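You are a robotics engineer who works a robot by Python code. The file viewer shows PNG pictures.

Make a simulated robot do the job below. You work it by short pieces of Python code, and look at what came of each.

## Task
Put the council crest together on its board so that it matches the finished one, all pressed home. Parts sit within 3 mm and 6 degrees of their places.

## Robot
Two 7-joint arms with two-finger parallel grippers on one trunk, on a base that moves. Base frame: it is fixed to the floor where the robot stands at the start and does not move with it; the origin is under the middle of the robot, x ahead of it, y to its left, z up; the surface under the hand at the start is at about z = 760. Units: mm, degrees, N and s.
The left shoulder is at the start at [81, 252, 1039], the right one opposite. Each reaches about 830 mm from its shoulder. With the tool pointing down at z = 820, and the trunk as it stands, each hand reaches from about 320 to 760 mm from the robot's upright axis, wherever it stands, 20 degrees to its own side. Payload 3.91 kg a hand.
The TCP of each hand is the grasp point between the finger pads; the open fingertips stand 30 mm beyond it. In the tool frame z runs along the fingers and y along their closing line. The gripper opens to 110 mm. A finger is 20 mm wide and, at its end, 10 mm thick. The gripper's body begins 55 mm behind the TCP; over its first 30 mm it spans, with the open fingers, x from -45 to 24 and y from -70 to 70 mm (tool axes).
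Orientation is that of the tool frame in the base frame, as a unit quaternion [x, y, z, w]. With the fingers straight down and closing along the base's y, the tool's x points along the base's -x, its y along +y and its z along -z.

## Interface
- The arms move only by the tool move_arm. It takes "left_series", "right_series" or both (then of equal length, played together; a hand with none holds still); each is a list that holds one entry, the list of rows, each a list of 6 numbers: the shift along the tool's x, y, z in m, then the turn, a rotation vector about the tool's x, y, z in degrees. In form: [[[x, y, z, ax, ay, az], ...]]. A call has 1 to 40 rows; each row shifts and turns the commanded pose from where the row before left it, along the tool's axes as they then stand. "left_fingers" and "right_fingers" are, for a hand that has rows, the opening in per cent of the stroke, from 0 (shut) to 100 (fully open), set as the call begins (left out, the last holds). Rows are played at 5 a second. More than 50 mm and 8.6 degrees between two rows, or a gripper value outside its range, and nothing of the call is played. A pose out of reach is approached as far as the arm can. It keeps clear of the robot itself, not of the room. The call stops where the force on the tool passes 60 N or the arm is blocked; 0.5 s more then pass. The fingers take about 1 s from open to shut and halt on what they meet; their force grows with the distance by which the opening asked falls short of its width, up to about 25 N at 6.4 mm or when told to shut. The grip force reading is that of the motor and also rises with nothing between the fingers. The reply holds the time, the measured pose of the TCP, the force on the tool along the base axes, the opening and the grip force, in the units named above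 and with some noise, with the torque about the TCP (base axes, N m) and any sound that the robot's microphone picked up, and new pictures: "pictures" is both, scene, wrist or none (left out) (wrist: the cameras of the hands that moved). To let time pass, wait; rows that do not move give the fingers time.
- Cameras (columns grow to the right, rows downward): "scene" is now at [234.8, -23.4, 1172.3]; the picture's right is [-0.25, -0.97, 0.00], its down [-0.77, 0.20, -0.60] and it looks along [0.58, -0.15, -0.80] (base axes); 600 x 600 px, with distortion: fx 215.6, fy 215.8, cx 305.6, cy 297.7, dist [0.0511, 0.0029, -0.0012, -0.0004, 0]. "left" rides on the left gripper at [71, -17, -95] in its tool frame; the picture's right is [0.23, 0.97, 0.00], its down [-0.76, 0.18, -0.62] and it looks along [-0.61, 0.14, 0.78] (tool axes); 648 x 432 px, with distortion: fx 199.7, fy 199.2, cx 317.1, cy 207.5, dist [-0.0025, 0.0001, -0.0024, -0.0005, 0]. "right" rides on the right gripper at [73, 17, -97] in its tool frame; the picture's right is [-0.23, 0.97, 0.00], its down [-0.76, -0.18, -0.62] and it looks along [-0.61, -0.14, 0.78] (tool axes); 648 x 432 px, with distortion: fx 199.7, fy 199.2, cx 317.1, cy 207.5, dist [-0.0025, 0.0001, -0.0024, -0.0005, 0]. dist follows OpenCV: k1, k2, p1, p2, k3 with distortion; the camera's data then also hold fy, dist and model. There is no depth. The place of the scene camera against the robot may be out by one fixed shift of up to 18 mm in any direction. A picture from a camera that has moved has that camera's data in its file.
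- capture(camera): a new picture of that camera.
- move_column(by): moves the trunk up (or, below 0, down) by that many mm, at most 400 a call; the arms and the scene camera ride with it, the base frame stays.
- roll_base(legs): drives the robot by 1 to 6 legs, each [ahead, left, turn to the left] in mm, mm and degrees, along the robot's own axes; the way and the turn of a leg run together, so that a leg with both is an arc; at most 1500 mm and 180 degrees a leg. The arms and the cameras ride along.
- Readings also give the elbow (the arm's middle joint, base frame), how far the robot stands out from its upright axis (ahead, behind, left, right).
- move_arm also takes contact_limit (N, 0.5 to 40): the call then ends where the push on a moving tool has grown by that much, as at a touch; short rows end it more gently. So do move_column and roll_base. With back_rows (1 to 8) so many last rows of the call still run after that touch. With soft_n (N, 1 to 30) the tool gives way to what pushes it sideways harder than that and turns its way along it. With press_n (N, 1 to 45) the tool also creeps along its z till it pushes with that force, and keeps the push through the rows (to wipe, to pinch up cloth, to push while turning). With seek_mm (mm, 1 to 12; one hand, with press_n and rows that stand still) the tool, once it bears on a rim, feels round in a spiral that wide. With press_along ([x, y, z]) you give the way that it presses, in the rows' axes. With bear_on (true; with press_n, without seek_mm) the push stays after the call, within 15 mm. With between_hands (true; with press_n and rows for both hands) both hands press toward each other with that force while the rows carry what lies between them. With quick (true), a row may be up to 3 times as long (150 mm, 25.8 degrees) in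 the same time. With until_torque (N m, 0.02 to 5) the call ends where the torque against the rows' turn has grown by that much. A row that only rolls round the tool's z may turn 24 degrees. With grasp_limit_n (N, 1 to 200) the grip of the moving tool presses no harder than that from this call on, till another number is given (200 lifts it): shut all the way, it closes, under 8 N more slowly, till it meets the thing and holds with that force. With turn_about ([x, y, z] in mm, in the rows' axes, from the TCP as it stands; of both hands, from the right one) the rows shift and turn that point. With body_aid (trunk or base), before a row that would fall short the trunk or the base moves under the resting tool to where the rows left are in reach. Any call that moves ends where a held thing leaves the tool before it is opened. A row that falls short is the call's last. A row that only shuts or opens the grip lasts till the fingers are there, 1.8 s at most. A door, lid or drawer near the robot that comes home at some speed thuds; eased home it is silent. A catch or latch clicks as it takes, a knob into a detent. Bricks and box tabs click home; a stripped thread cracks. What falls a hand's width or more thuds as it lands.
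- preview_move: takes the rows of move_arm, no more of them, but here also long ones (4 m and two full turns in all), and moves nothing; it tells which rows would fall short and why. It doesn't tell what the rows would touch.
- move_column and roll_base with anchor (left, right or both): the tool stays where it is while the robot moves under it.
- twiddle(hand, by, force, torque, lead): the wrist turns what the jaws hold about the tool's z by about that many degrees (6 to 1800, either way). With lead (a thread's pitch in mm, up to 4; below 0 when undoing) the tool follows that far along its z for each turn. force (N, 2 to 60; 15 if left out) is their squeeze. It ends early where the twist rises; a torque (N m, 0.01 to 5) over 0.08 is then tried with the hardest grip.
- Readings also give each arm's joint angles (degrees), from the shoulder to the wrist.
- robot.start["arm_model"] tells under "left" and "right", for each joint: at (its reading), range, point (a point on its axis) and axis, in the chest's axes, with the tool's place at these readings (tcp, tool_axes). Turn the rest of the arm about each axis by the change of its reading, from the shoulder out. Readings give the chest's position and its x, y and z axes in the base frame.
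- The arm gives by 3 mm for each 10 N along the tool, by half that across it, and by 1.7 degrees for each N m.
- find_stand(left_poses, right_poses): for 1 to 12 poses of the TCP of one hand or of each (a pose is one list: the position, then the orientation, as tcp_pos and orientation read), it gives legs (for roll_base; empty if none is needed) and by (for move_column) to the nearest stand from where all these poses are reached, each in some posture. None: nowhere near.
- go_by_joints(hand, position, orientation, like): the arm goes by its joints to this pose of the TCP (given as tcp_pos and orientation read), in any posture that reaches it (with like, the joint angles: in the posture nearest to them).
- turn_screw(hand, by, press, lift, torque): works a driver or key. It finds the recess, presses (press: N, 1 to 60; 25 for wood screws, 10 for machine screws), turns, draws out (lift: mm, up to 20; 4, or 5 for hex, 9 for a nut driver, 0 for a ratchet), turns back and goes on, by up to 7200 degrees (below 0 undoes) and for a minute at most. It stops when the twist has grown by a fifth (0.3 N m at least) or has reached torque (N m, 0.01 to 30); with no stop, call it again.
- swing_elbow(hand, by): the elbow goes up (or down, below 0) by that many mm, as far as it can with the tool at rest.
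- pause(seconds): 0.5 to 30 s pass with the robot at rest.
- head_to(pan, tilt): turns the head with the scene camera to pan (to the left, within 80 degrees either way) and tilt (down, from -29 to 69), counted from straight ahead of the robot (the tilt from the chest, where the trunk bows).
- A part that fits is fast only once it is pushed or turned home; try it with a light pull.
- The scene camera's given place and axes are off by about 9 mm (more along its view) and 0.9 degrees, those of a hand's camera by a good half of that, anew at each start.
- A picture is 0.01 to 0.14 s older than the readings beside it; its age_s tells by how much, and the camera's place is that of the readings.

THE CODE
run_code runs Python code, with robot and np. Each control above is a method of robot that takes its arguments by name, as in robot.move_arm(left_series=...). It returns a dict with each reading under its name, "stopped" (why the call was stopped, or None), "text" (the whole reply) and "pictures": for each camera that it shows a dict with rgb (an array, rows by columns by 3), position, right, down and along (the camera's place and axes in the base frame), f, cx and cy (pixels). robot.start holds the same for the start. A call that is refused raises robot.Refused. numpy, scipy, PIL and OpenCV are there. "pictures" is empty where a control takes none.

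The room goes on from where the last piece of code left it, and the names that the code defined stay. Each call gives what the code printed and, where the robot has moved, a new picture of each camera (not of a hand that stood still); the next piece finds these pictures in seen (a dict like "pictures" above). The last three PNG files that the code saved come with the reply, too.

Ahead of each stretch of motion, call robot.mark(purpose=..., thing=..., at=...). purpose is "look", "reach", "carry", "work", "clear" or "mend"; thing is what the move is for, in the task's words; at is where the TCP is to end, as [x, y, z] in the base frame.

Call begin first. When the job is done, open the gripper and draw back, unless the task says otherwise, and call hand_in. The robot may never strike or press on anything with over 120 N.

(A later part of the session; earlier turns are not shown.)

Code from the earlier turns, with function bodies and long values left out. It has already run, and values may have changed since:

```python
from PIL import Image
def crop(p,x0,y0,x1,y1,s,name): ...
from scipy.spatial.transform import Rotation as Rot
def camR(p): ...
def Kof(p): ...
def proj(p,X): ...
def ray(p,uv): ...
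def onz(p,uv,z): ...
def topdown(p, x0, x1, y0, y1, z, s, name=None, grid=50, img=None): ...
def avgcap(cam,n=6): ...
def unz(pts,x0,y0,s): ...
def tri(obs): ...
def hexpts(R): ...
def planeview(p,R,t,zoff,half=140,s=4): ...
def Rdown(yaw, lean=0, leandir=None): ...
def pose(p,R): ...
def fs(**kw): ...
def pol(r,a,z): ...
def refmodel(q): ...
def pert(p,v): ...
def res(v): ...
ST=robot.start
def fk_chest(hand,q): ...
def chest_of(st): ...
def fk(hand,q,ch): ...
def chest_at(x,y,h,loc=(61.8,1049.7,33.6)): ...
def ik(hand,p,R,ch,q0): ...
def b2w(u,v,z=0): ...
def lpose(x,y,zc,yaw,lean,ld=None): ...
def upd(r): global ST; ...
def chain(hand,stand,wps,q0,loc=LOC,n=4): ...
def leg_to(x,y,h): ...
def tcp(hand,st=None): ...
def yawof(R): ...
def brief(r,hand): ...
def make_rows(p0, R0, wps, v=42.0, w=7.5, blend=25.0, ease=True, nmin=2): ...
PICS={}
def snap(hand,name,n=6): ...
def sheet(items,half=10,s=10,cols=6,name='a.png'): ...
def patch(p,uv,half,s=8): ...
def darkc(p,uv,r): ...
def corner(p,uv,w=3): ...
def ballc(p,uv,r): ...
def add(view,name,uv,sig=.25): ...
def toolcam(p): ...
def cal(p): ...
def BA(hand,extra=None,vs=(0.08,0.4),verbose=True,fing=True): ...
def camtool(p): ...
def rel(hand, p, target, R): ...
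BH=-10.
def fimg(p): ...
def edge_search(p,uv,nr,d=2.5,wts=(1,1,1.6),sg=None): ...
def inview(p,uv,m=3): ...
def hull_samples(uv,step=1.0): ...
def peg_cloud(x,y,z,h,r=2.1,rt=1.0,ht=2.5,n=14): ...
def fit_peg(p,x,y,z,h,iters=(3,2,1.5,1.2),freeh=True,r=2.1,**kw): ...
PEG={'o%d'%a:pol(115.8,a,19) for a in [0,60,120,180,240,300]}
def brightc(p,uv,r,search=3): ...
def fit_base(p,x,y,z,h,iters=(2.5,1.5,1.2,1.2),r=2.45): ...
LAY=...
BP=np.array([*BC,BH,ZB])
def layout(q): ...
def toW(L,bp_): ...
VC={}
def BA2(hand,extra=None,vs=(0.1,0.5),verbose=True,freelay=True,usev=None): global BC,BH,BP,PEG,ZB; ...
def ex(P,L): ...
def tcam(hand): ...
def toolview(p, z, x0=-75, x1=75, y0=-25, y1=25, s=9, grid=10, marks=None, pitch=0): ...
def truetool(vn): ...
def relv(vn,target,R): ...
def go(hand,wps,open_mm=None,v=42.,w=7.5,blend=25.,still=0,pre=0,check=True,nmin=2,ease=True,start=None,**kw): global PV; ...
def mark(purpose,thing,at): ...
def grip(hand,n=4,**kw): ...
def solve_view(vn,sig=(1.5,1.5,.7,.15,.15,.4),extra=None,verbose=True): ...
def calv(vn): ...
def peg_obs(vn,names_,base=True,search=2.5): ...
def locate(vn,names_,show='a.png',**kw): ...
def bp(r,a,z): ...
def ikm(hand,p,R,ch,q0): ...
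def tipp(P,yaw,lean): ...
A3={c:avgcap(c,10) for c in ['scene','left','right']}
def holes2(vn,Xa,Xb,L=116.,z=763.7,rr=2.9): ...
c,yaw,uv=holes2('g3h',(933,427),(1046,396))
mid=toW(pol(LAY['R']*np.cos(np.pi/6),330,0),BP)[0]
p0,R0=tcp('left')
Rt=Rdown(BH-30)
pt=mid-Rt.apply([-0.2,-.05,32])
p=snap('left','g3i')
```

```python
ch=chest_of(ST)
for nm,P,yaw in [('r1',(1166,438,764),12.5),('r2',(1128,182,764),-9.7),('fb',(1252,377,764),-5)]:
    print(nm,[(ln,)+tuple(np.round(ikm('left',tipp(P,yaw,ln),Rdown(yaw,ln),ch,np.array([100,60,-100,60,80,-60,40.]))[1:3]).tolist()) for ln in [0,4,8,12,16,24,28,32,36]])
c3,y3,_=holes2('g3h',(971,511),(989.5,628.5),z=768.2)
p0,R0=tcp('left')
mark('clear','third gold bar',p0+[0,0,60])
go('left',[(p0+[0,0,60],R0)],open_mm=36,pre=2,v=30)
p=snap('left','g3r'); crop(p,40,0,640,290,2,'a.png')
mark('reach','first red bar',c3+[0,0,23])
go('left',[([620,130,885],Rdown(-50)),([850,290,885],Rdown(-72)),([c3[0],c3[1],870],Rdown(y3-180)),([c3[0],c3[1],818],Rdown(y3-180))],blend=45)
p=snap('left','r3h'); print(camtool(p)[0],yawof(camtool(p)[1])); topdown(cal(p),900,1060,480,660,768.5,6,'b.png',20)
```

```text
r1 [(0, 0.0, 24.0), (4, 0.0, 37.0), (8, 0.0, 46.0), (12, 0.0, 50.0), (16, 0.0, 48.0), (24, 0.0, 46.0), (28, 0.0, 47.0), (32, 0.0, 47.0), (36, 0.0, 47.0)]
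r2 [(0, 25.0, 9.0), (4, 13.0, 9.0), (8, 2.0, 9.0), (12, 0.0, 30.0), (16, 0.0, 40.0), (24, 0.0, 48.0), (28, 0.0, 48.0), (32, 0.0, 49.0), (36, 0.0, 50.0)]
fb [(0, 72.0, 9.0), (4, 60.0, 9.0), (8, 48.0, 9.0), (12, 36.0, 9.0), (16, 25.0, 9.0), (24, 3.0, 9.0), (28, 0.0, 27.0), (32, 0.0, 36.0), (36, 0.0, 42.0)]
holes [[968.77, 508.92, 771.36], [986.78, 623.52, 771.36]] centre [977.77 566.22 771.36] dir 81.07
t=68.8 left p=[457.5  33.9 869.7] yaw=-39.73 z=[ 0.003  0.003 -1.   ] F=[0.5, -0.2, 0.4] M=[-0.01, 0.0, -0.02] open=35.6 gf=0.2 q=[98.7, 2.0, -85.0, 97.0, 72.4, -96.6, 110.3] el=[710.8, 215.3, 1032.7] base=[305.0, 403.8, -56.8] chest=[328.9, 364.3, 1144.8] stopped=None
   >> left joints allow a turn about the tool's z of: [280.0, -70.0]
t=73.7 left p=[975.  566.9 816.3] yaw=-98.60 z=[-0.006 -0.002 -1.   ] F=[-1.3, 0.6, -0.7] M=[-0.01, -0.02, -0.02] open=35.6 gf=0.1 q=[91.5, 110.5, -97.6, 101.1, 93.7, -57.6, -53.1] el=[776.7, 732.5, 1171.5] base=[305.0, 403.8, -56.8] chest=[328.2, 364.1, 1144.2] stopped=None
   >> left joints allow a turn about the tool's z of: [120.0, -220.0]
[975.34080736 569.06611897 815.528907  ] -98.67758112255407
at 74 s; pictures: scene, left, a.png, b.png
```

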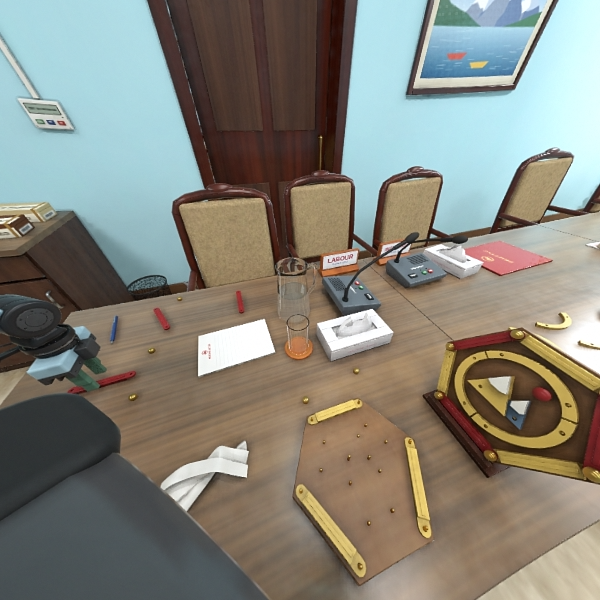

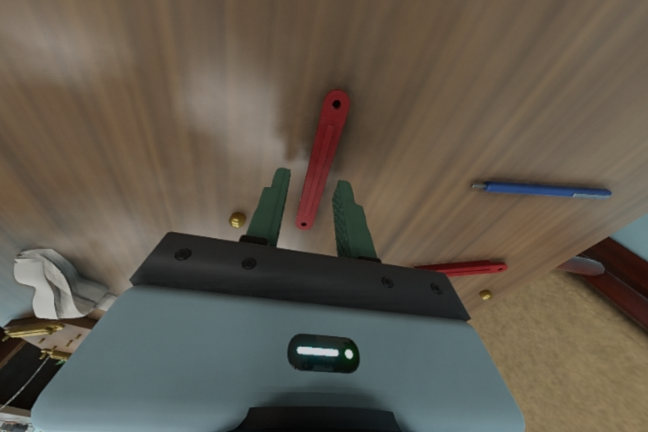

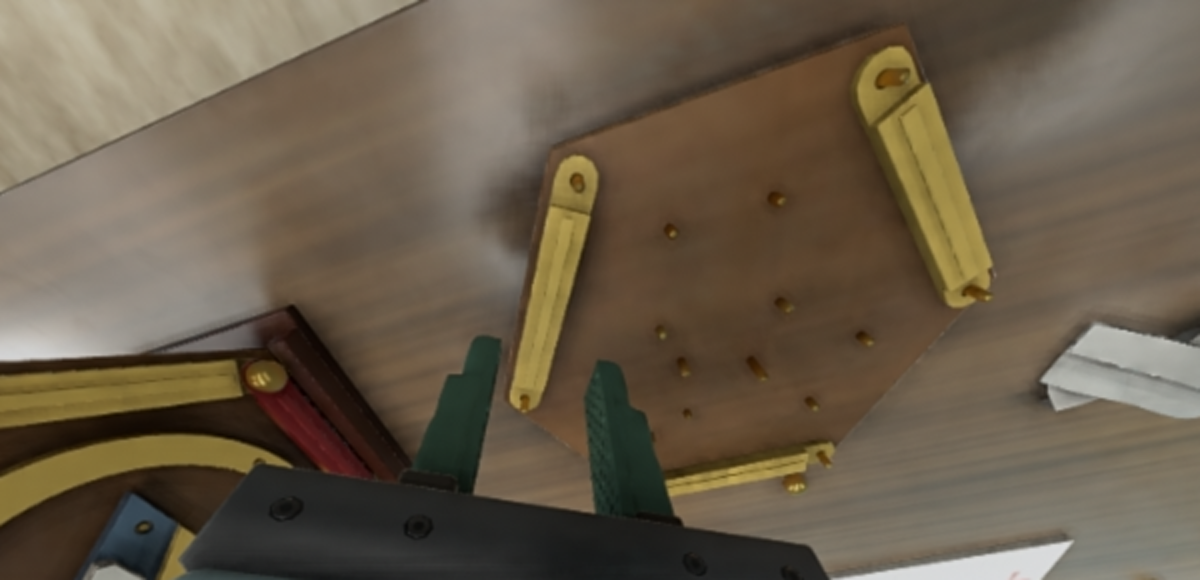

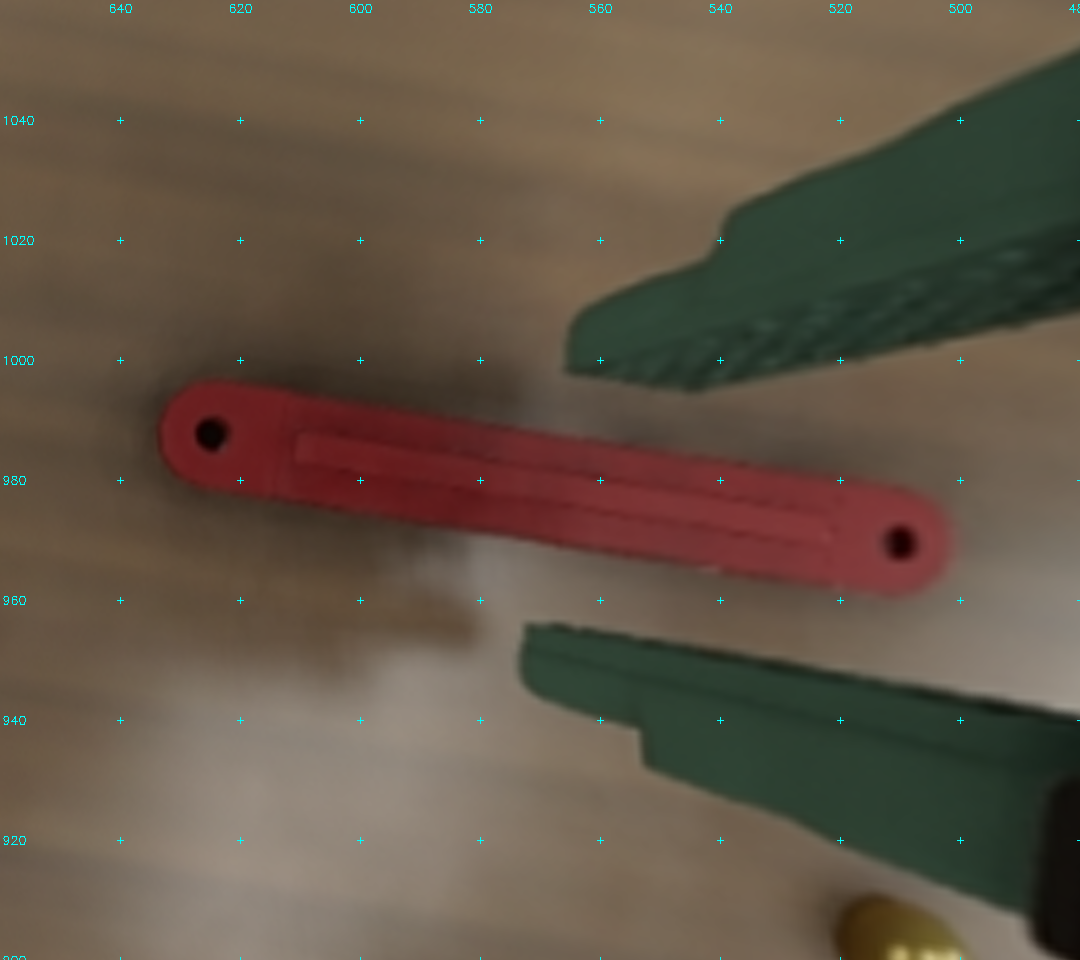

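```python
c,yaw,uv=holes2('r3h',(987.5,625),(969.5,510),z=768.5)
go('left',[relv('r3h',c+[0,0,23.4],Rdown(yaw))],v=10)
grip('left')
p=snap('left','r3c'); print(camtool(p)[0])
mid=toW(pol(LAY['R']*np.cos(np.pi/6),150,0),BP)[0]; Rt=Rdown(BH-30); pt=mid+[0,0,33]; print(pt)
mark('carry','first red bar',pt)
p0,R0=tcp('left')
go('left',[(p0+[0,0,80],Rdown(yaw)),([850,290,875],Rdown(-65)),(pt+[30,0,60],Rt),(pt+[0,0,24],Rt)],blend=45)
p=snap('left','r3p',10); print(camtool(p)[0],yawof(camtool(p)[1])); crop(p,40,0,640,290,2,'a.png')
Image.fromarray(np.vstack([toolview(PICS[n],23.4,y0=-18,y1=18) for n in ['r3c','r3p']])).save('b.png')
```

```text
holes [[987.62, 624.84, 768.9], [969.46, 510.27, 768.9]] centre [978.54 567.56 768.9 ] dir -99.01
t=75.0 left p=[980.5 565.6 791.2] yaw=-99.08 z=[-0.001  0.004 -1.   ] F=[0.0, -0.1, 0.7] M=[0.0, 0.0, -0.01] open=35.6 gf=0.1 q=[90.4, 107.5, -100.1, 98.5, 93.3, -54.1, -53.2] el=[785.2, 722.0, 1162.1] base=[305.0, 403.8, -56.8] chest=[328.4, 364.1, 1144.2] stopped=None
   >> left joints allow a turn about the tool's z of: [120.0, -220.0]
t=76.4 left p=[979.9 566.7 792.3] yaw=-99.08 z=[ 0.003 -0.    -1.   ] F=[-0.9, -0.1, -0.1] M=[0.0, -0.01, -0.01] open=17.1 gf=24.8 q=[90.3, 107.8, -100.2, 98.9, 93.0, -53.6, -53.0] el=[784.5, 724.5, 1163.7] base=[305.0, 403.8, -56.8] chest=[328.3, 364.1, 1144.2] stopped=None
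   >> left joints allow a turn about the tool's z of: [120.0, -220.0]
[978.25437369 567.45620667 792.27523741]
[585.8000179  190.63378176 809.68431284]
t=80.6 left p=[585.4 190.3 833. ] yaw=-39.73 z=[-0.005  0.004 -1.   ] F=[-0.2, 0.0, -0.8] M=[0.01, -0.02, -0.04] open=17.1 gf=24.4 q=[92.3, 36.9, -87.7, 131.0, 67.3, -93.2, 110.0] el=[840.5, 370.4, 1017.2] base=[305.0, 403.8, -56.8] chest=[328.2, 364.1, 1144.2] stopped=None
   >> left joints allow a turn about the tool's z of: [290.0, -70.0]
[585.6425278  191.73322105 833.04681729] -39.75758716298668
at 81 s; pictures: scene, left, a.png, b.png
```

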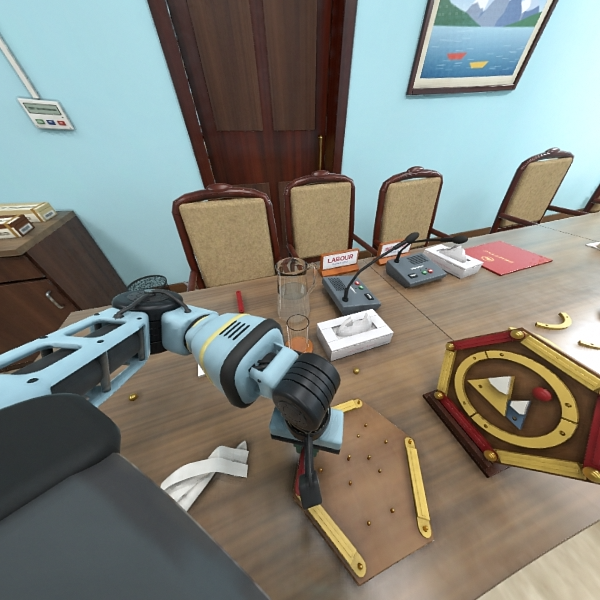

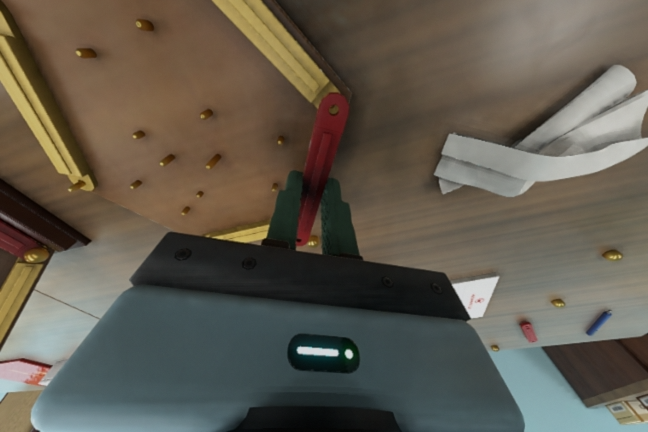

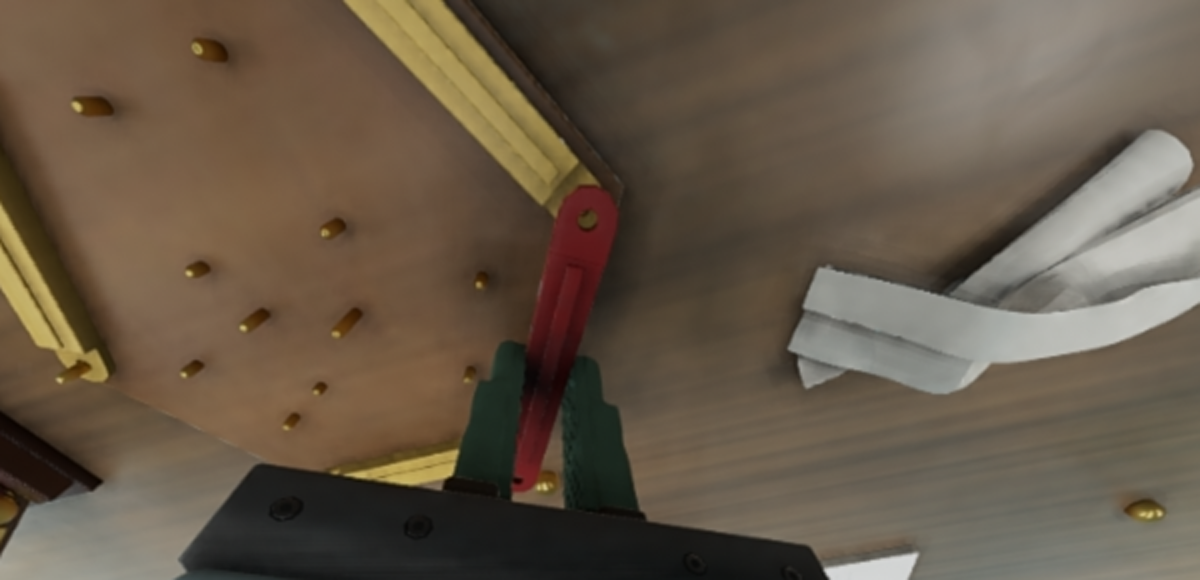

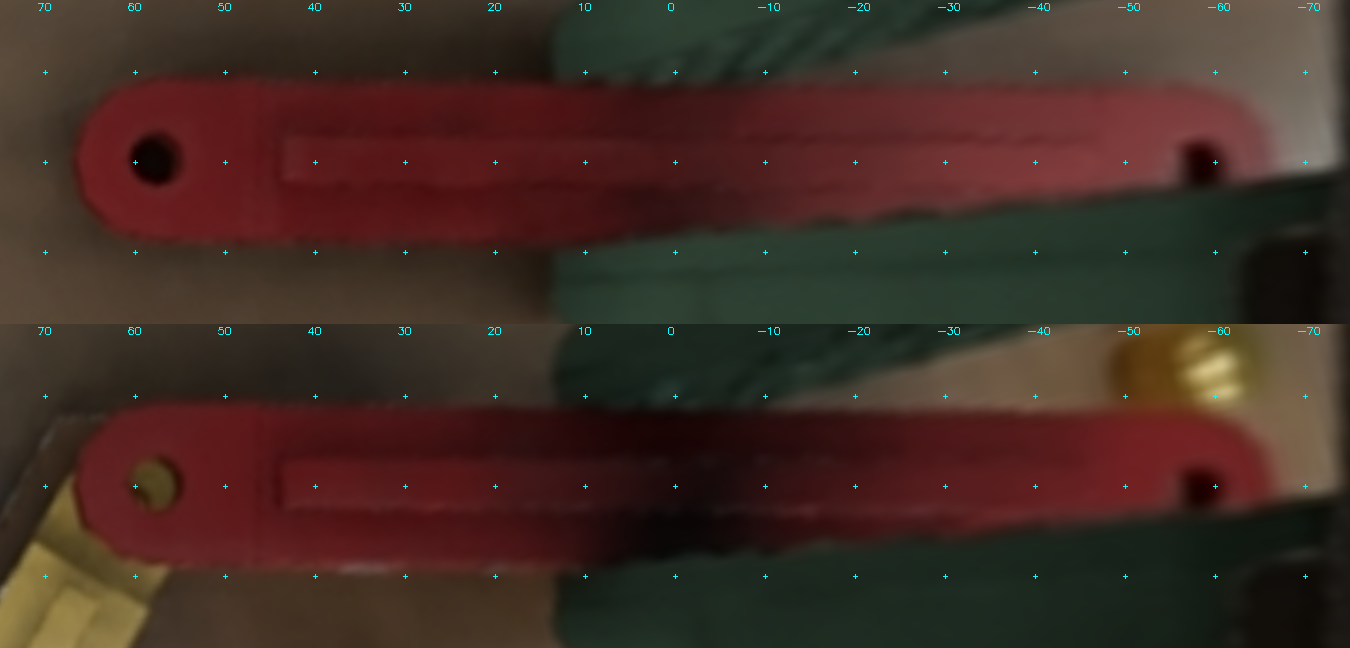

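```python
locate('r3p',['r288','r252','bL','bT','r48','sun','gT','gL','r12','r168'],show='a.png')
assert np.linalg.norm(VC['r3p'][3:])<3
Rt=Rdown(BH-30)*Rot.from_euler('z',-.35,degrees=True); pt=mid-Rt.apply([-0.3,0,33.3]); print(pt)
r=go('left',[relv('r3p',pt+[0,0,17],Rt),relv('r3p',pt+[0,0,-7],Rt)],v=4.5,blend=2,contact_limit=13,still=2)
p=snap('left','r3i'); print(camtool(p)[0]); Image.fromarray(np.vstack([toolview(PICS[n],23.4,y0=-18,y1=18) for n in ['r3p','r3i']])).save('b.png')
```

```text
r3p shift [-0.67 -0.38 -0.06] rot [-0.05  0.03  0.18] rms 0.22 {}
  true tool [585.04 191.49 832.98] -39.58 [-0.0053  0.0037 -1.    ]
[585.56801745 190.82398111 809.98431284]
t=83.1 left p=[587. 190. 811.] yaw=-39.73 z=[ 0.003  0.001 -1.   ] F=[0.6, -0.5, 1.4] M=[-0.02, -0.01, -0.04] open=17.1 gf=24.8 q=[89.9, 36.8, -89.4, 129.3, 63.2, -91.7, 108.9] el=[836.1, 372.7, 1005.2] base=[305.0, 403.8, -56.8] chest=[328.2, 364.2, 1144.1] stopped=stopped in row 10 (left hand): the force on the tool changed by as much as was asked; the commanded pose now lies on the row's line, as far along as the tool got
   >> left joints allow a turn about the tool's z of: [300.0, -80.0]
   >> stopped in row 10 (left hand): the force on the tool changed by as much as was asked; the commanded pose now lies on the row's line, as far along as the tool got
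[585.26210185 190.48821982 810.52143018]
at 83 s; pictures: scene, left, a.png, b.png
```

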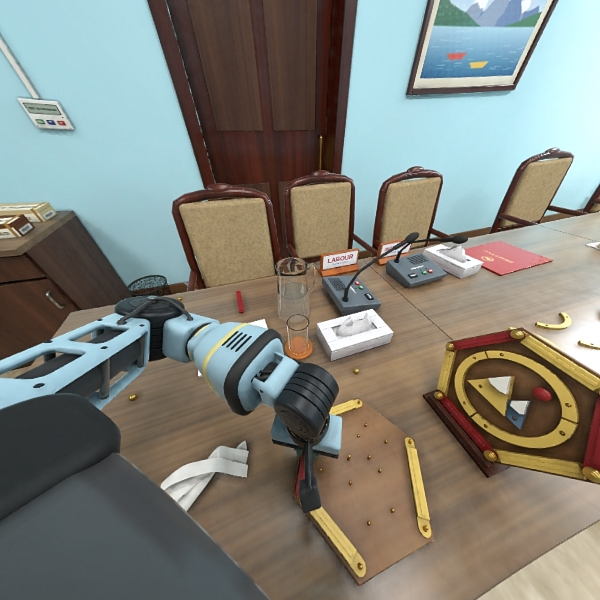

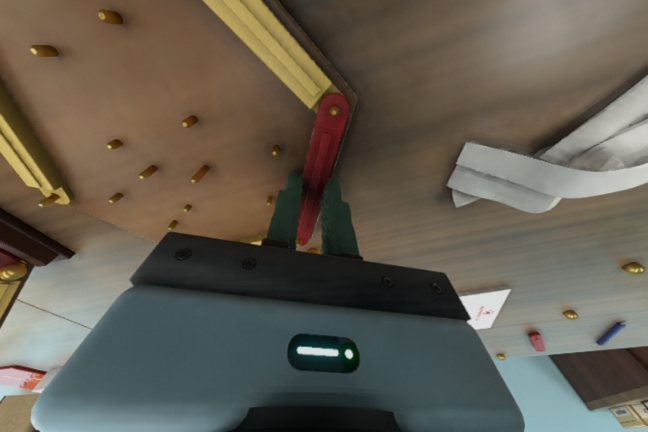

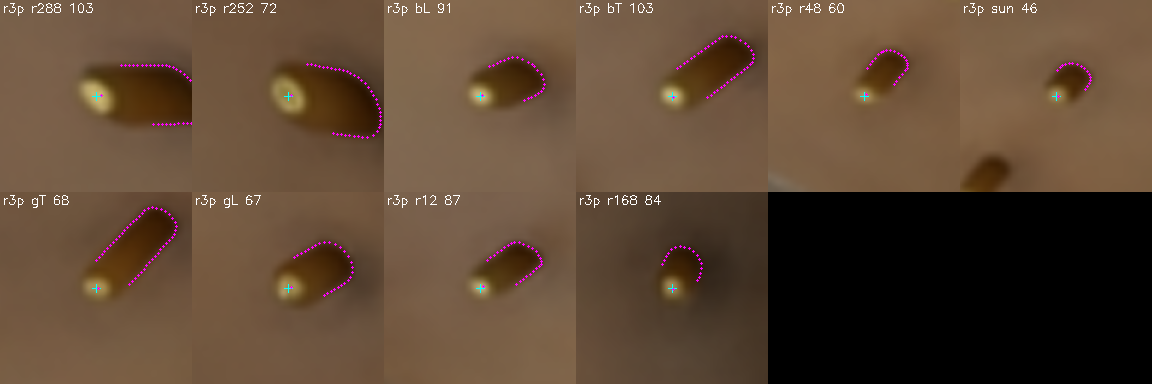

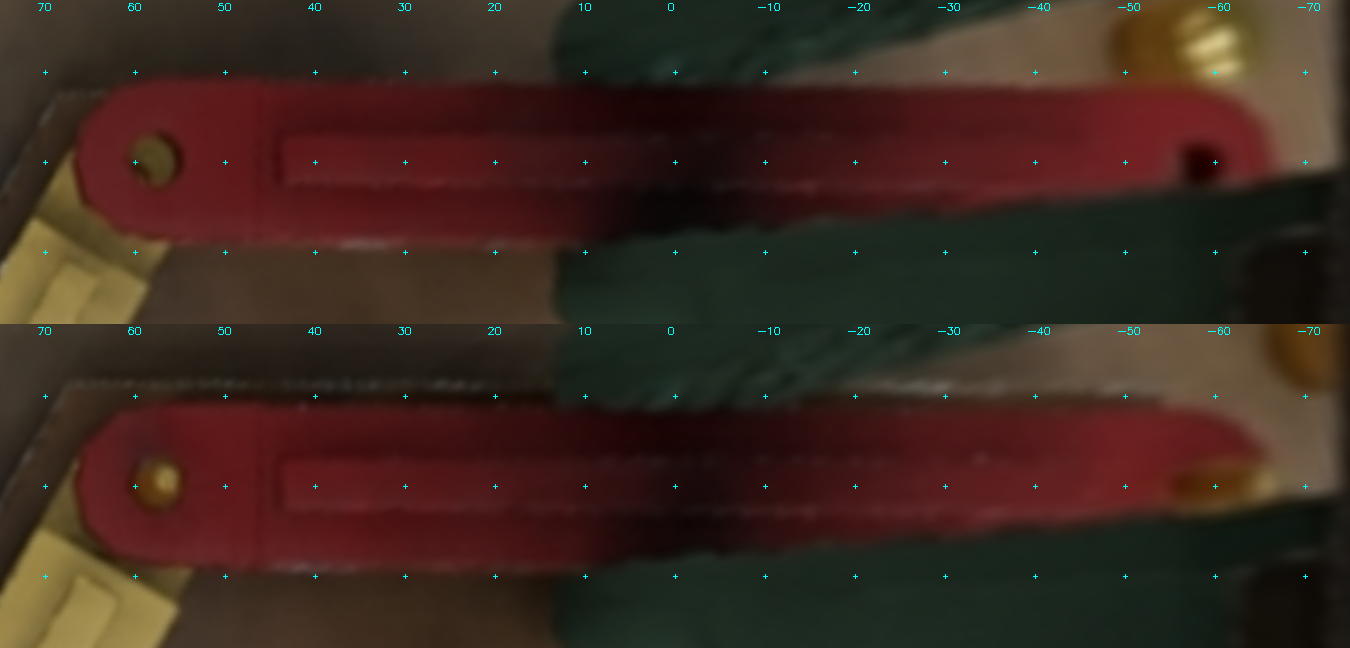

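```python
ZT=759.
def tipt(P,R): return np.array(P,float)-R.as_matrix()[:,2]*30
p0,R0=tcp('left')
mark('clear','first red bar',p0+[0,0,50])
go('left',[(p0+[0,0,55],R0)],open_mm=36,pre=2,v=30)
p=snap('left','r3r'); crop(p,40,0,640,290,2,'a.png')
R=Rdown(12.5,5); t=tipt([1166,438,ZT+4],R)
mark('reach','second red bar',t)
go('left',[([860,300,885],Rdown(-15,2)),(t+[-15,-5,70],R),(t+[0,0,28],R)],blend=45)
p=snap('left','r1h'); print(camtool(p)[0],yawof(camtool(p)[1])); topdown(cal(p),1080,1290,340,520,768.9,5,'b.png',20)
```

```text
t=84.9 left p=[586.7 190.1 865.2] yaw=-39.77 z=[ 0.003  0.001 -1.   ] F=[0.2, -0.1, 0.2] M=[-0.01, 0.04, 0.0] open=35.8 gf=0.0 q=[94.4, 36.7, -83.8, 133.1, 71.6, -96.8, 111.3] el=[842.7, 361.8, 1026.7] base=[305.0, 403.8, -56.8] chest=[328.3, 364.1, 1144.2] stopped=None
   >> left joints allow a turn about the tool's z of: [290.0, -70.0]
t=89.0 left p=[1162.9  437.3  820.4] yaw=12.64 z=[ 0.084  0.019 -0.996] F=[0.0, 0.1, 0.5] M=[0.04, -0.03, -0.01] open=35.8 gf=0.0 q=[89.1, 70.9, -74.0, 44.7, 87.8, -72.9, 42.6] el=[876.6, 552.3, 1080.8] base=[305.0, 403.8, -56.8] chest=[328.7, 364.8, 1145.9] stopped=None
   >> left joints allow a turn about the tool's z of: [210.0, -130.0]
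[1162.1766431   436.50583132  819.32960141] 12.67355397268635
at 89 s; pictures: scene, left, a.png, b.png
```

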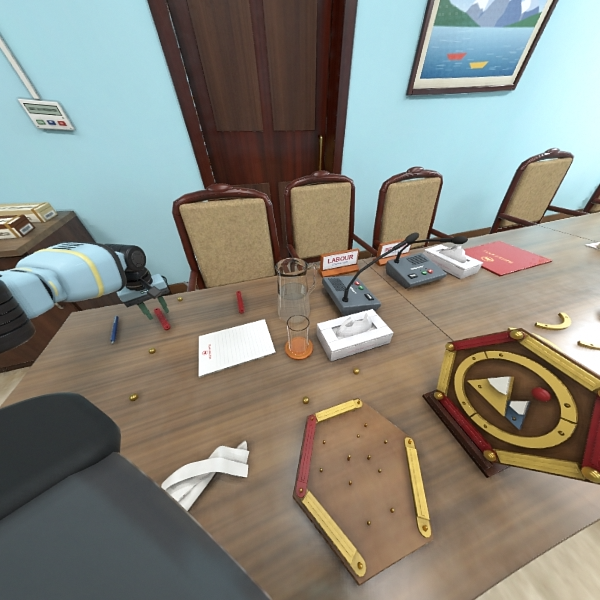

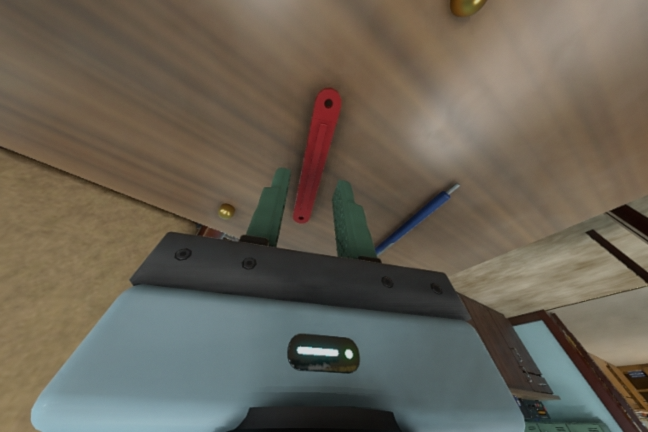

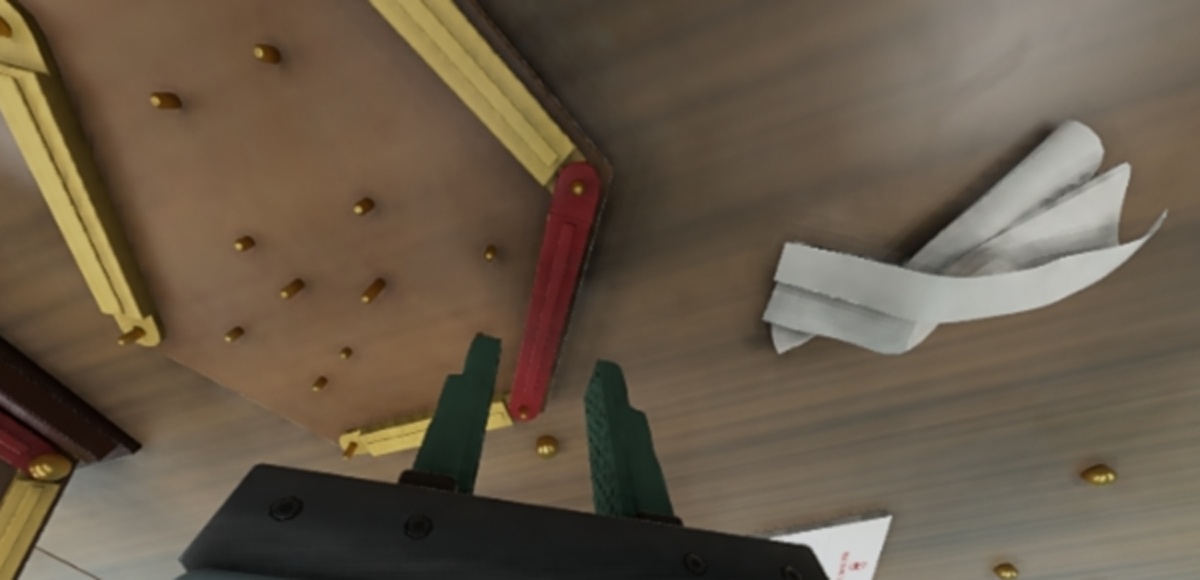

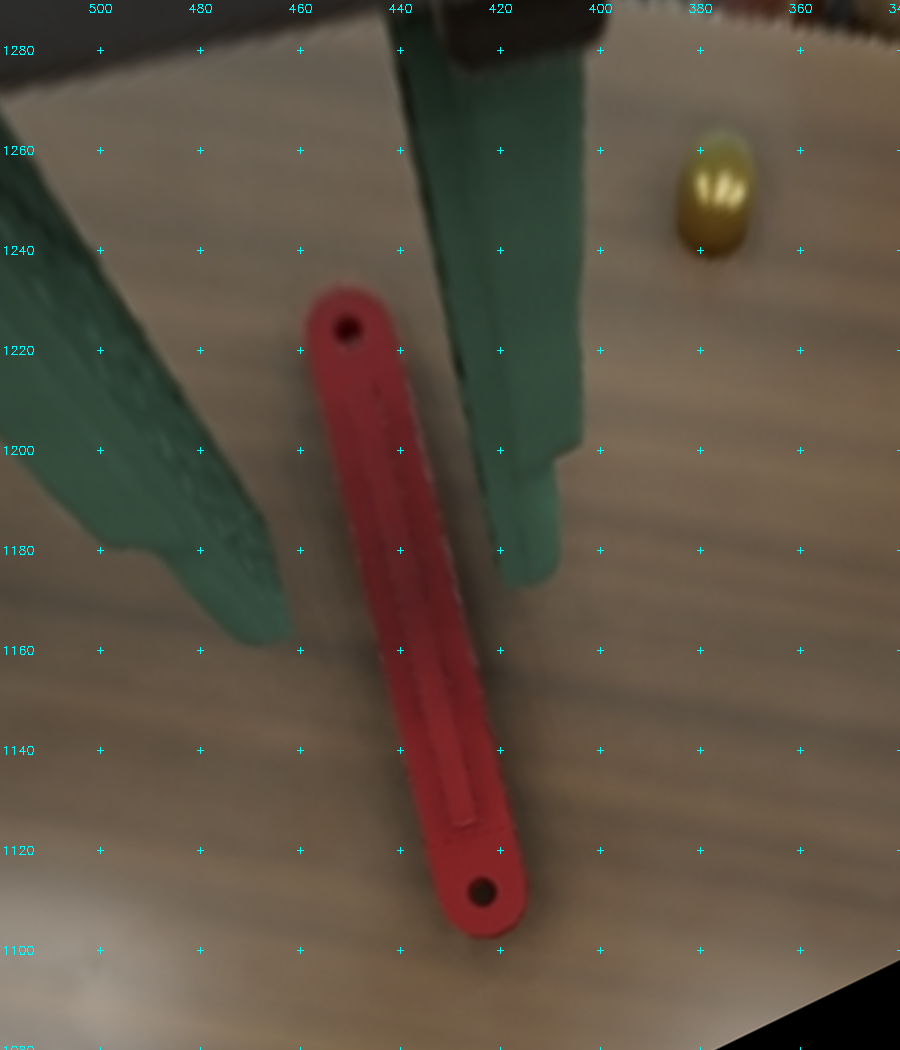

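```python
c,yaw,uv=holes2('r1h',(1111.6,423.6),(1224.4,450.4),z=768.9)
p=PICS['r1h']; u=ballc(p,(226.5,211),8); print('far ball',onz(cal(p),u,762.5))
R=Rdown(yaw,5); t=tipt(c+[0,0,-6],R)
go('left',[relv('r1h',t,R)],v=10)
grip('left')
p=snap('left','r1c'); print(camtool(p)[0])
mid=toW(pol(LAY['R']*np.cos(np.pi/6),30,0),BP)[0]; Rt=Rdown(BH+30,5); pt=tipt(mid+[0,0,4],Rt); print(pt)
mark('carry','second red bar',pt)
p0,R0=tcp('left')
go('left',[(p0+[-10,0,80],R),([840,270,880],Rdown(10,5)),(pt+[10,20,62],Rt),(pt+[0,0,24],Rt)],blend=45)
p=snap('left','r1p',10); print(camtool(p)[0],yawof(camtool(p)[1])); crop(p,40,0,640,290,2,'a.png')
Image.fromarray(np.vstack([toolview(PICS[n],24,y0=-18,y1=18,pitch=-5) for n in ['r1c','r1p']])).save('b.png')
```

```text
holes [[1111.57, 423.51, 768.59], [1224.38, 450.52, 768.59]] centre [1167.97  437.01  768.59] dir 13.47
far ball [[1256.61466771  375.86608586  762.5       ]]
t=90.2 left p=[1167.   436.   793.6] yaw=13.22 z=[ 0.088  0.018 -0.996] F=[-0.6, -0.5, -0.1] M=[-0.01, 0.0, 0.01] open=35.8 gf=0.1 q=[86.5, 67.7, -73.5, 39.1, 88.8, -69.8, 40.4] el=[874.7, 536.7, 1065.0] base=[305.0, 403.8, -56.8] chest=[328.8, 364.7, 1145.9] stopped=None
   >> left joints allow a turn about the tool's z of: [210.0, -130.0]
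t=91.6 left p=[1168.   436.4  794.3] yaw=13.21 z=[ 0.091  0.017 -0.996] F=[0.7, -0.1, 0.2] M=[-0.02, -0.02, 0.04] open=16.9 gf=25.2 q=[86.5, 67.7, -73.4, 39.2, 88.8, -69.9, 40.4] el=[871.0, 535.8, 1064.8] base=[305.0, 403.8, -56.8] chest=[328.6, 364.8, 1145.9] stopped=None
   >> left joints allow a turn about the tool's z of: [210.0, -130.0]
[1165.7401955   436.57556733  794.74904046]
[554.04395175  18.21423888 810.57015378]
t=96.6 left p=[553.6  17.9 834.5] yaw=20.06 z=[ 0.076  0.032 -0.997] F=[0.7, 1.1, 0.7] M=[0.02, -0.01, -0.03] open=16.9 gf=24.6 q=[96.1, 10.1, -84.1, 91.8, 67.9, -96.8, 156.8] el=[744.4, 244.1, 1020.7] base=[305.0, 403.8, -56.8] chest=[329.1, 363.6, 1144.0] stopped=None
   >> left joints allow a turn about the tool's z of: [330.0, -20.0]
[552.35189859  17.06982502 834.33178505] 20.041559048080046
at 97 s; pictures: scene, left, a.png, b.png
```

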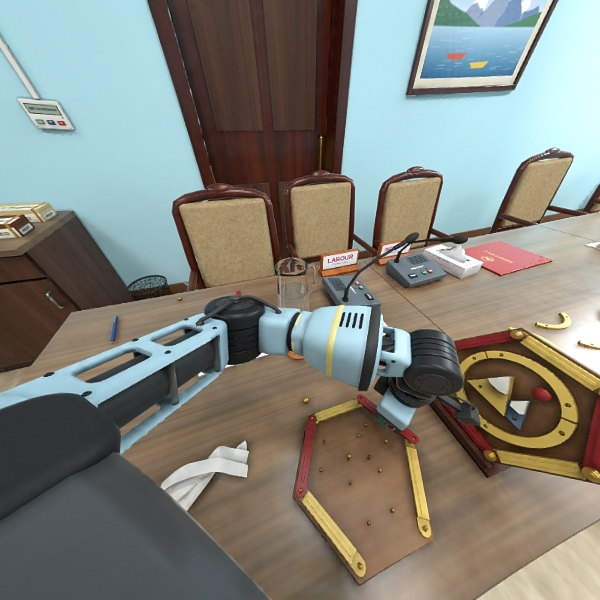

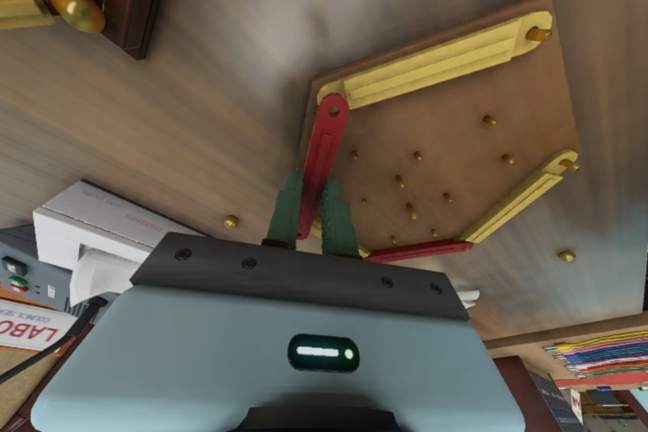

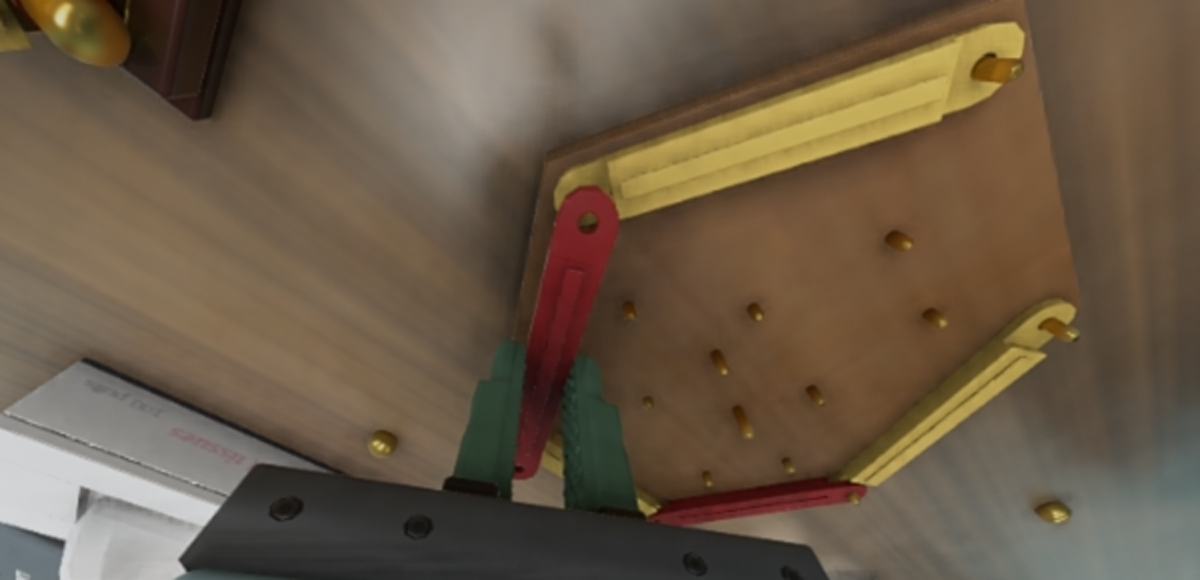

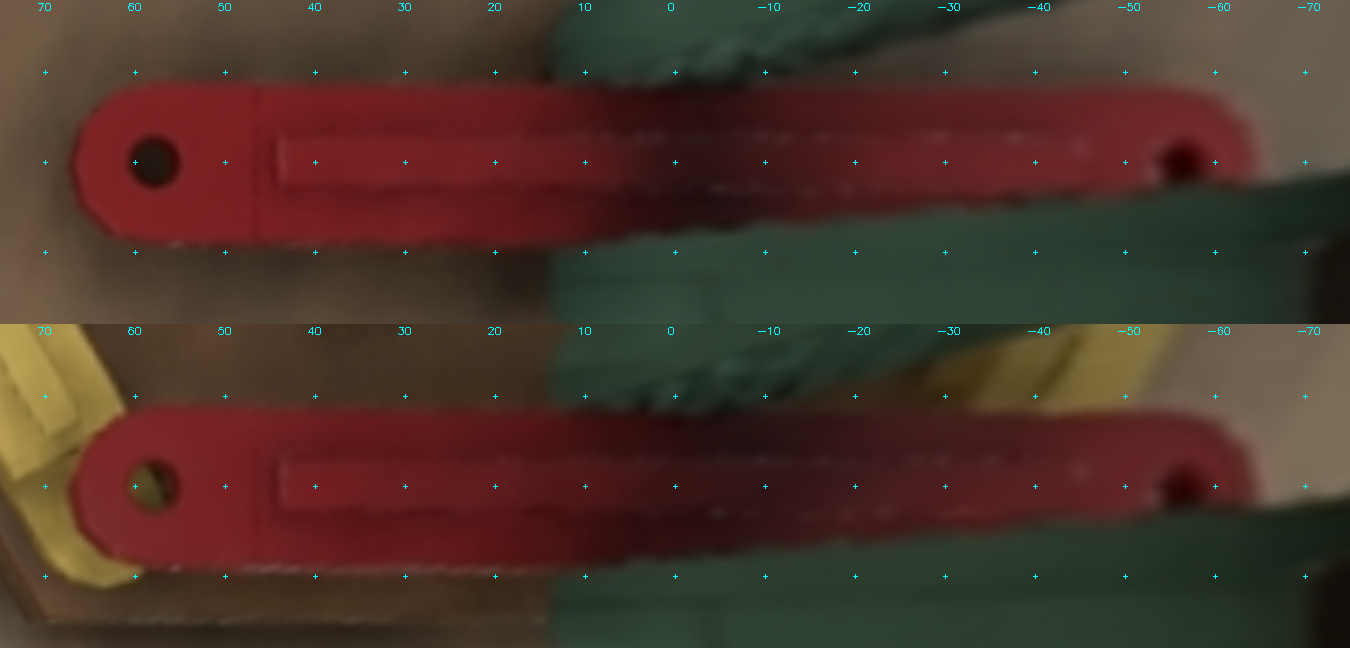

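```python
def inhand(hand,a,b,z0,pitch,L=116.):
    C=tcam(hand)['position']; P=np.array([[x,y,z0+x*np.tan(np.radians(pitch))] for x,y in (a,b)]); k=L/np.linalg.norm(P[0]-P[1]); P=C+(P-C)*k; print('in hand',P.round(2).tolist()); return P
def fitpose(Pt,Pw,up_t):
    def fr(d,up):
        x=d/np.linalg.norm(d); z=up-x*(x@up); z/=np.linalg.norm(z); return np.array([x,np.cross(z,x),z]).T
    R=Rot.from_matrix(fr(Pw[0]-Pw[1],np.array([0,0,1.]))@fr(Pt[0]-Pt[1],np.array(up_t,float)).T)
    return Pw.mean(0)-R.apply(Pt.mean(0)),R
def pegw(n,h): return toW([PEG[n][0],PEG[n][1],h],BP)[0]
locate('r1p',['r288','r252','bL','bT','sun','gT','gL','r12','r168','r132'],show='a.png')
assert np.linalg.norm(VC['r1p'][3:])<3
Pt=inhand('left',(57.9,0),(-56.3,-.3),24,-5)
pt,Rt=fitpose(Pt,np.array([pegw('o0',10.2),pegw('o60',10.2)]),[0,0,-1]); print(pt,yawof(Rt),Rt.as_matrix()[:,2])
r=go('left',[relv('r1p',pt+[0,0,17],Rt),relv('r1p',pt+[0,0,-7],Rt)],v=4.5,blend=2,contact_limit=13,still=2)
p=snap('left','r1i'); print(camtool(p)[0]); Image.fromarray(np.vstack([toolview(PICS[n],25.45,y0=-18,y1=18,pitch=-5) for n in ['r1p','r1i']])).save('b.png')
```

```text
r1p shift [ 0.19  1.42 -0.63] rot [ 0.08 -0.08  0.07] rms 0.39 {'r288_t': 0.8, 'sun_t': 1.3, 'gT_t': 0.8, 'gL_t': 1.0, 'r168_t': 0.9, 'r132_t': 0.7}
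  true tool [552.63  18.73 833.89] 20.11 [ 0.0781  0.0281 -0.9966]
in hand [[57.6, 0.19, 20.4], [-57.96, -0.11, 30.51]]
[554.26052555  18.25460394 812.22800873] 20.454245584470115 [ 0.08173985  0.03024347 -0.99619472]
t=99.2 left p=[556.2  17.6 810.8] yaw=20.43 z=[ 0.081  0.037 -0.996] F=[-0.1, 0.1, 1.3] M=[0.03, -0.06, -0.01] open=16.9 gf=24.7 q=[95.1, 9.8, -86.1, 89.7, 66.7, -94.6, 156.3] el=[742.5, 241.8, 1012.8] base=[305.0, 403.8, -56.8] chest=[329.0, 363.7, 1143.6] stopped=stopped in row 11 (left hand): the force on the tool changed by as much as was asked; the commanded pose now lies on the row's line, as far along as the tool got
   >> left joints allow a turn about the tool's z of: [330.0, -30.0]
   >> stopped in row 11 (left hand): the force on the tool changed by as much as was asked; the commanded pose now lies on the row's line, as far along as the tool got
[553.27250106  16.35368321 812.46973821]
at 99 s; pictures: scene, left, a.png, b.png
```

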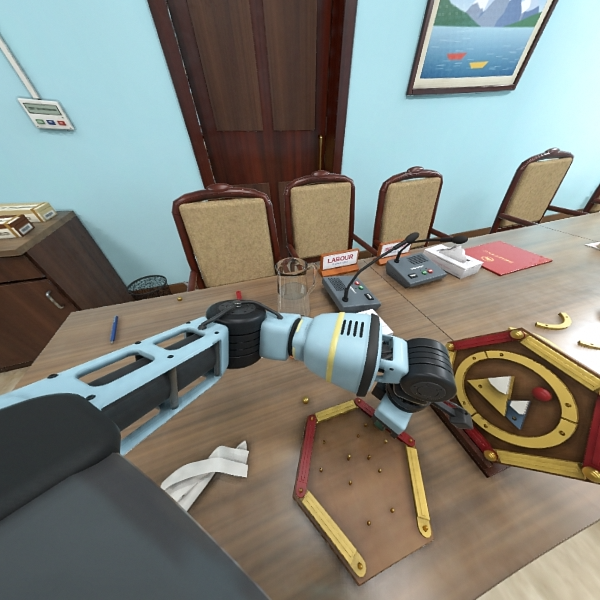

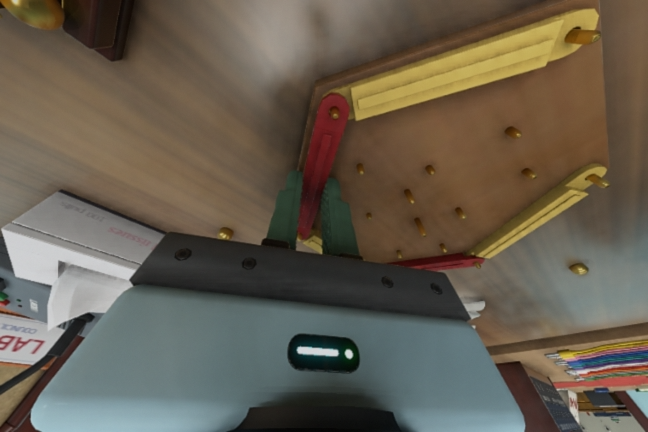

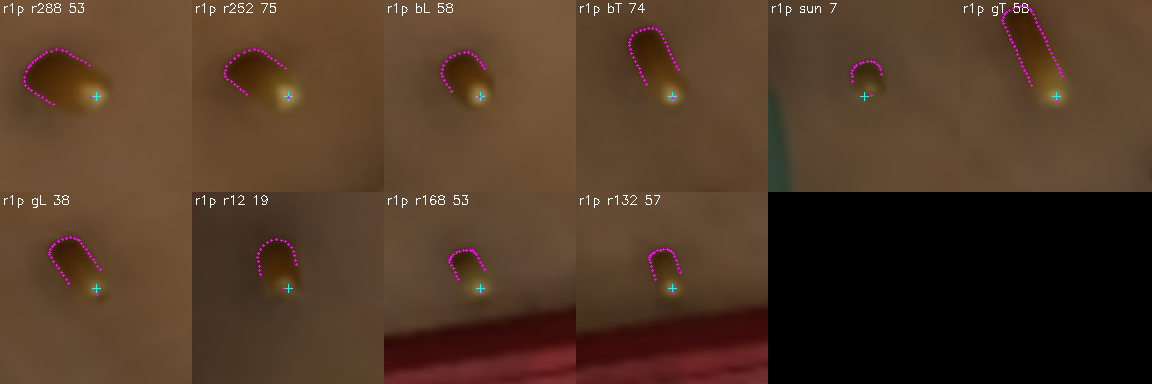

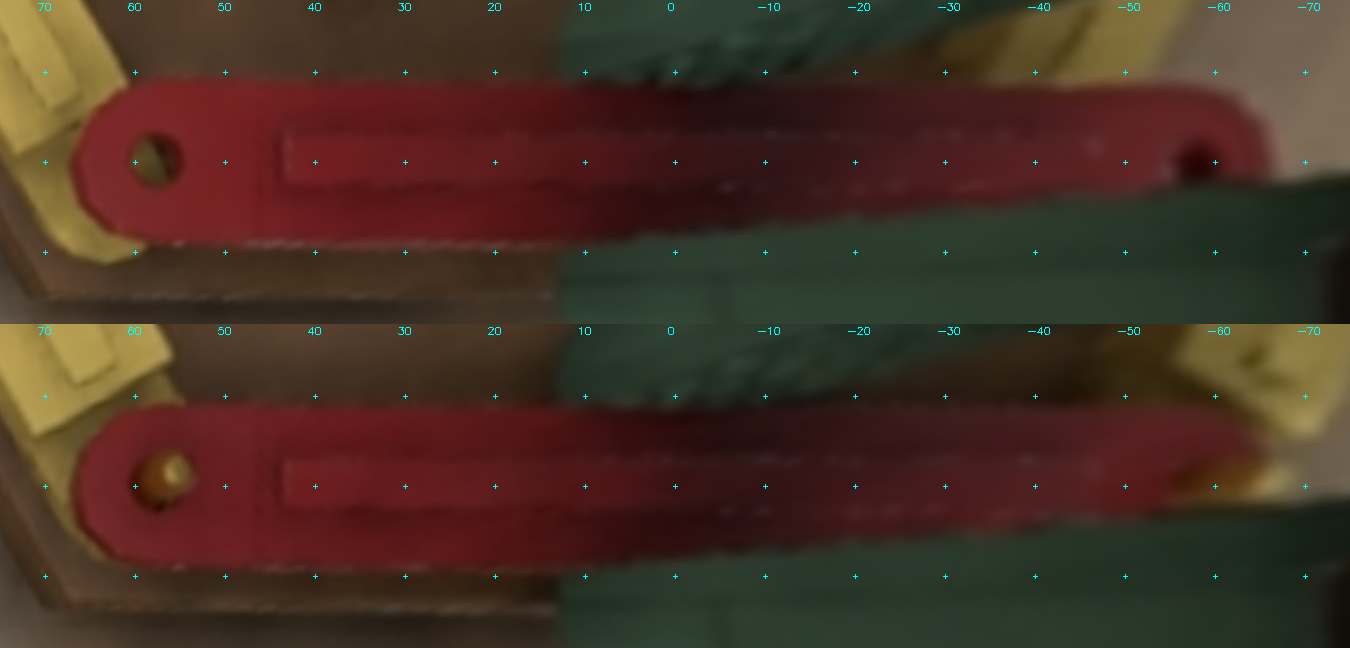

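```python
p0,R0=tcp('left')
mark('clear','second red bar',p0+[0,0,50])
go('left',[(p0+[0,0,55],R0)],open_mm=36,pre=2,v=30)
p=snap('left','r1r'); crop(p,40,0,640,290,2,'a.png')
R=Rdown(-9.7,13); t=tipt([1128,182,ZT+5],R)
mark('reach','third red bar',t)
go('left',[([720,190,890],Rdown(5,5)),([930,270,895],Rdown(-5,9)),(t+[-10,15,70],R),(t+[0,0,28],R)],blend=45)
p=snap('left','r2h'); print(camtool(p)[0],yawof(camtool(p)[1])); topdown(cal(p),1040,1220,110,250,768.9,5,'b.png',20)
```

```text
t=101.1 left p=[556.   17.1 866.1] yaw=20.43 z=[ 0.081  0.037 -0.996] F=[0.7, -0.3, -0.1] M=[0.03, -0.01, 0.0] open=35.9 gf=0.0 q=[98.8, 10.0, -81.8, 92.9, 70.7, -100.4, 157.7] el=[748.8, 232.2, 1035.1] base=[305.0, 403.8, -56.8] chest=[329.2, 363.6, 1143.7] stopped=None
   >> left joints allow a turn about the tool's z of: [330.0, -20.0]
t=105.4 left p=[1120.3  182.2  822.3] yaw=-9.59 z=[ 0.22  -0.038 -0.975] F=[1.0, -0.9, 0.2] M=[-0.03, -0.02, 0.0] open=35.9 gf=0.0 q=[98.5, 46.0, -76.1, 41.2, 72.4, -71.1, 43.7] el=[864.9, 401.8, 1059.1] base=[305.0, 403.8, -56.8] chest=[329.0, 363.6, 1143.4] stopped=None
   >> left joints allow a turn about the tool's z of: [210.0, -130.0]
[1119.22645948  183.09037897  821.98826776] -9.42600174318568
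at 105 s; pictures: scene, left, a.png, b.png
```

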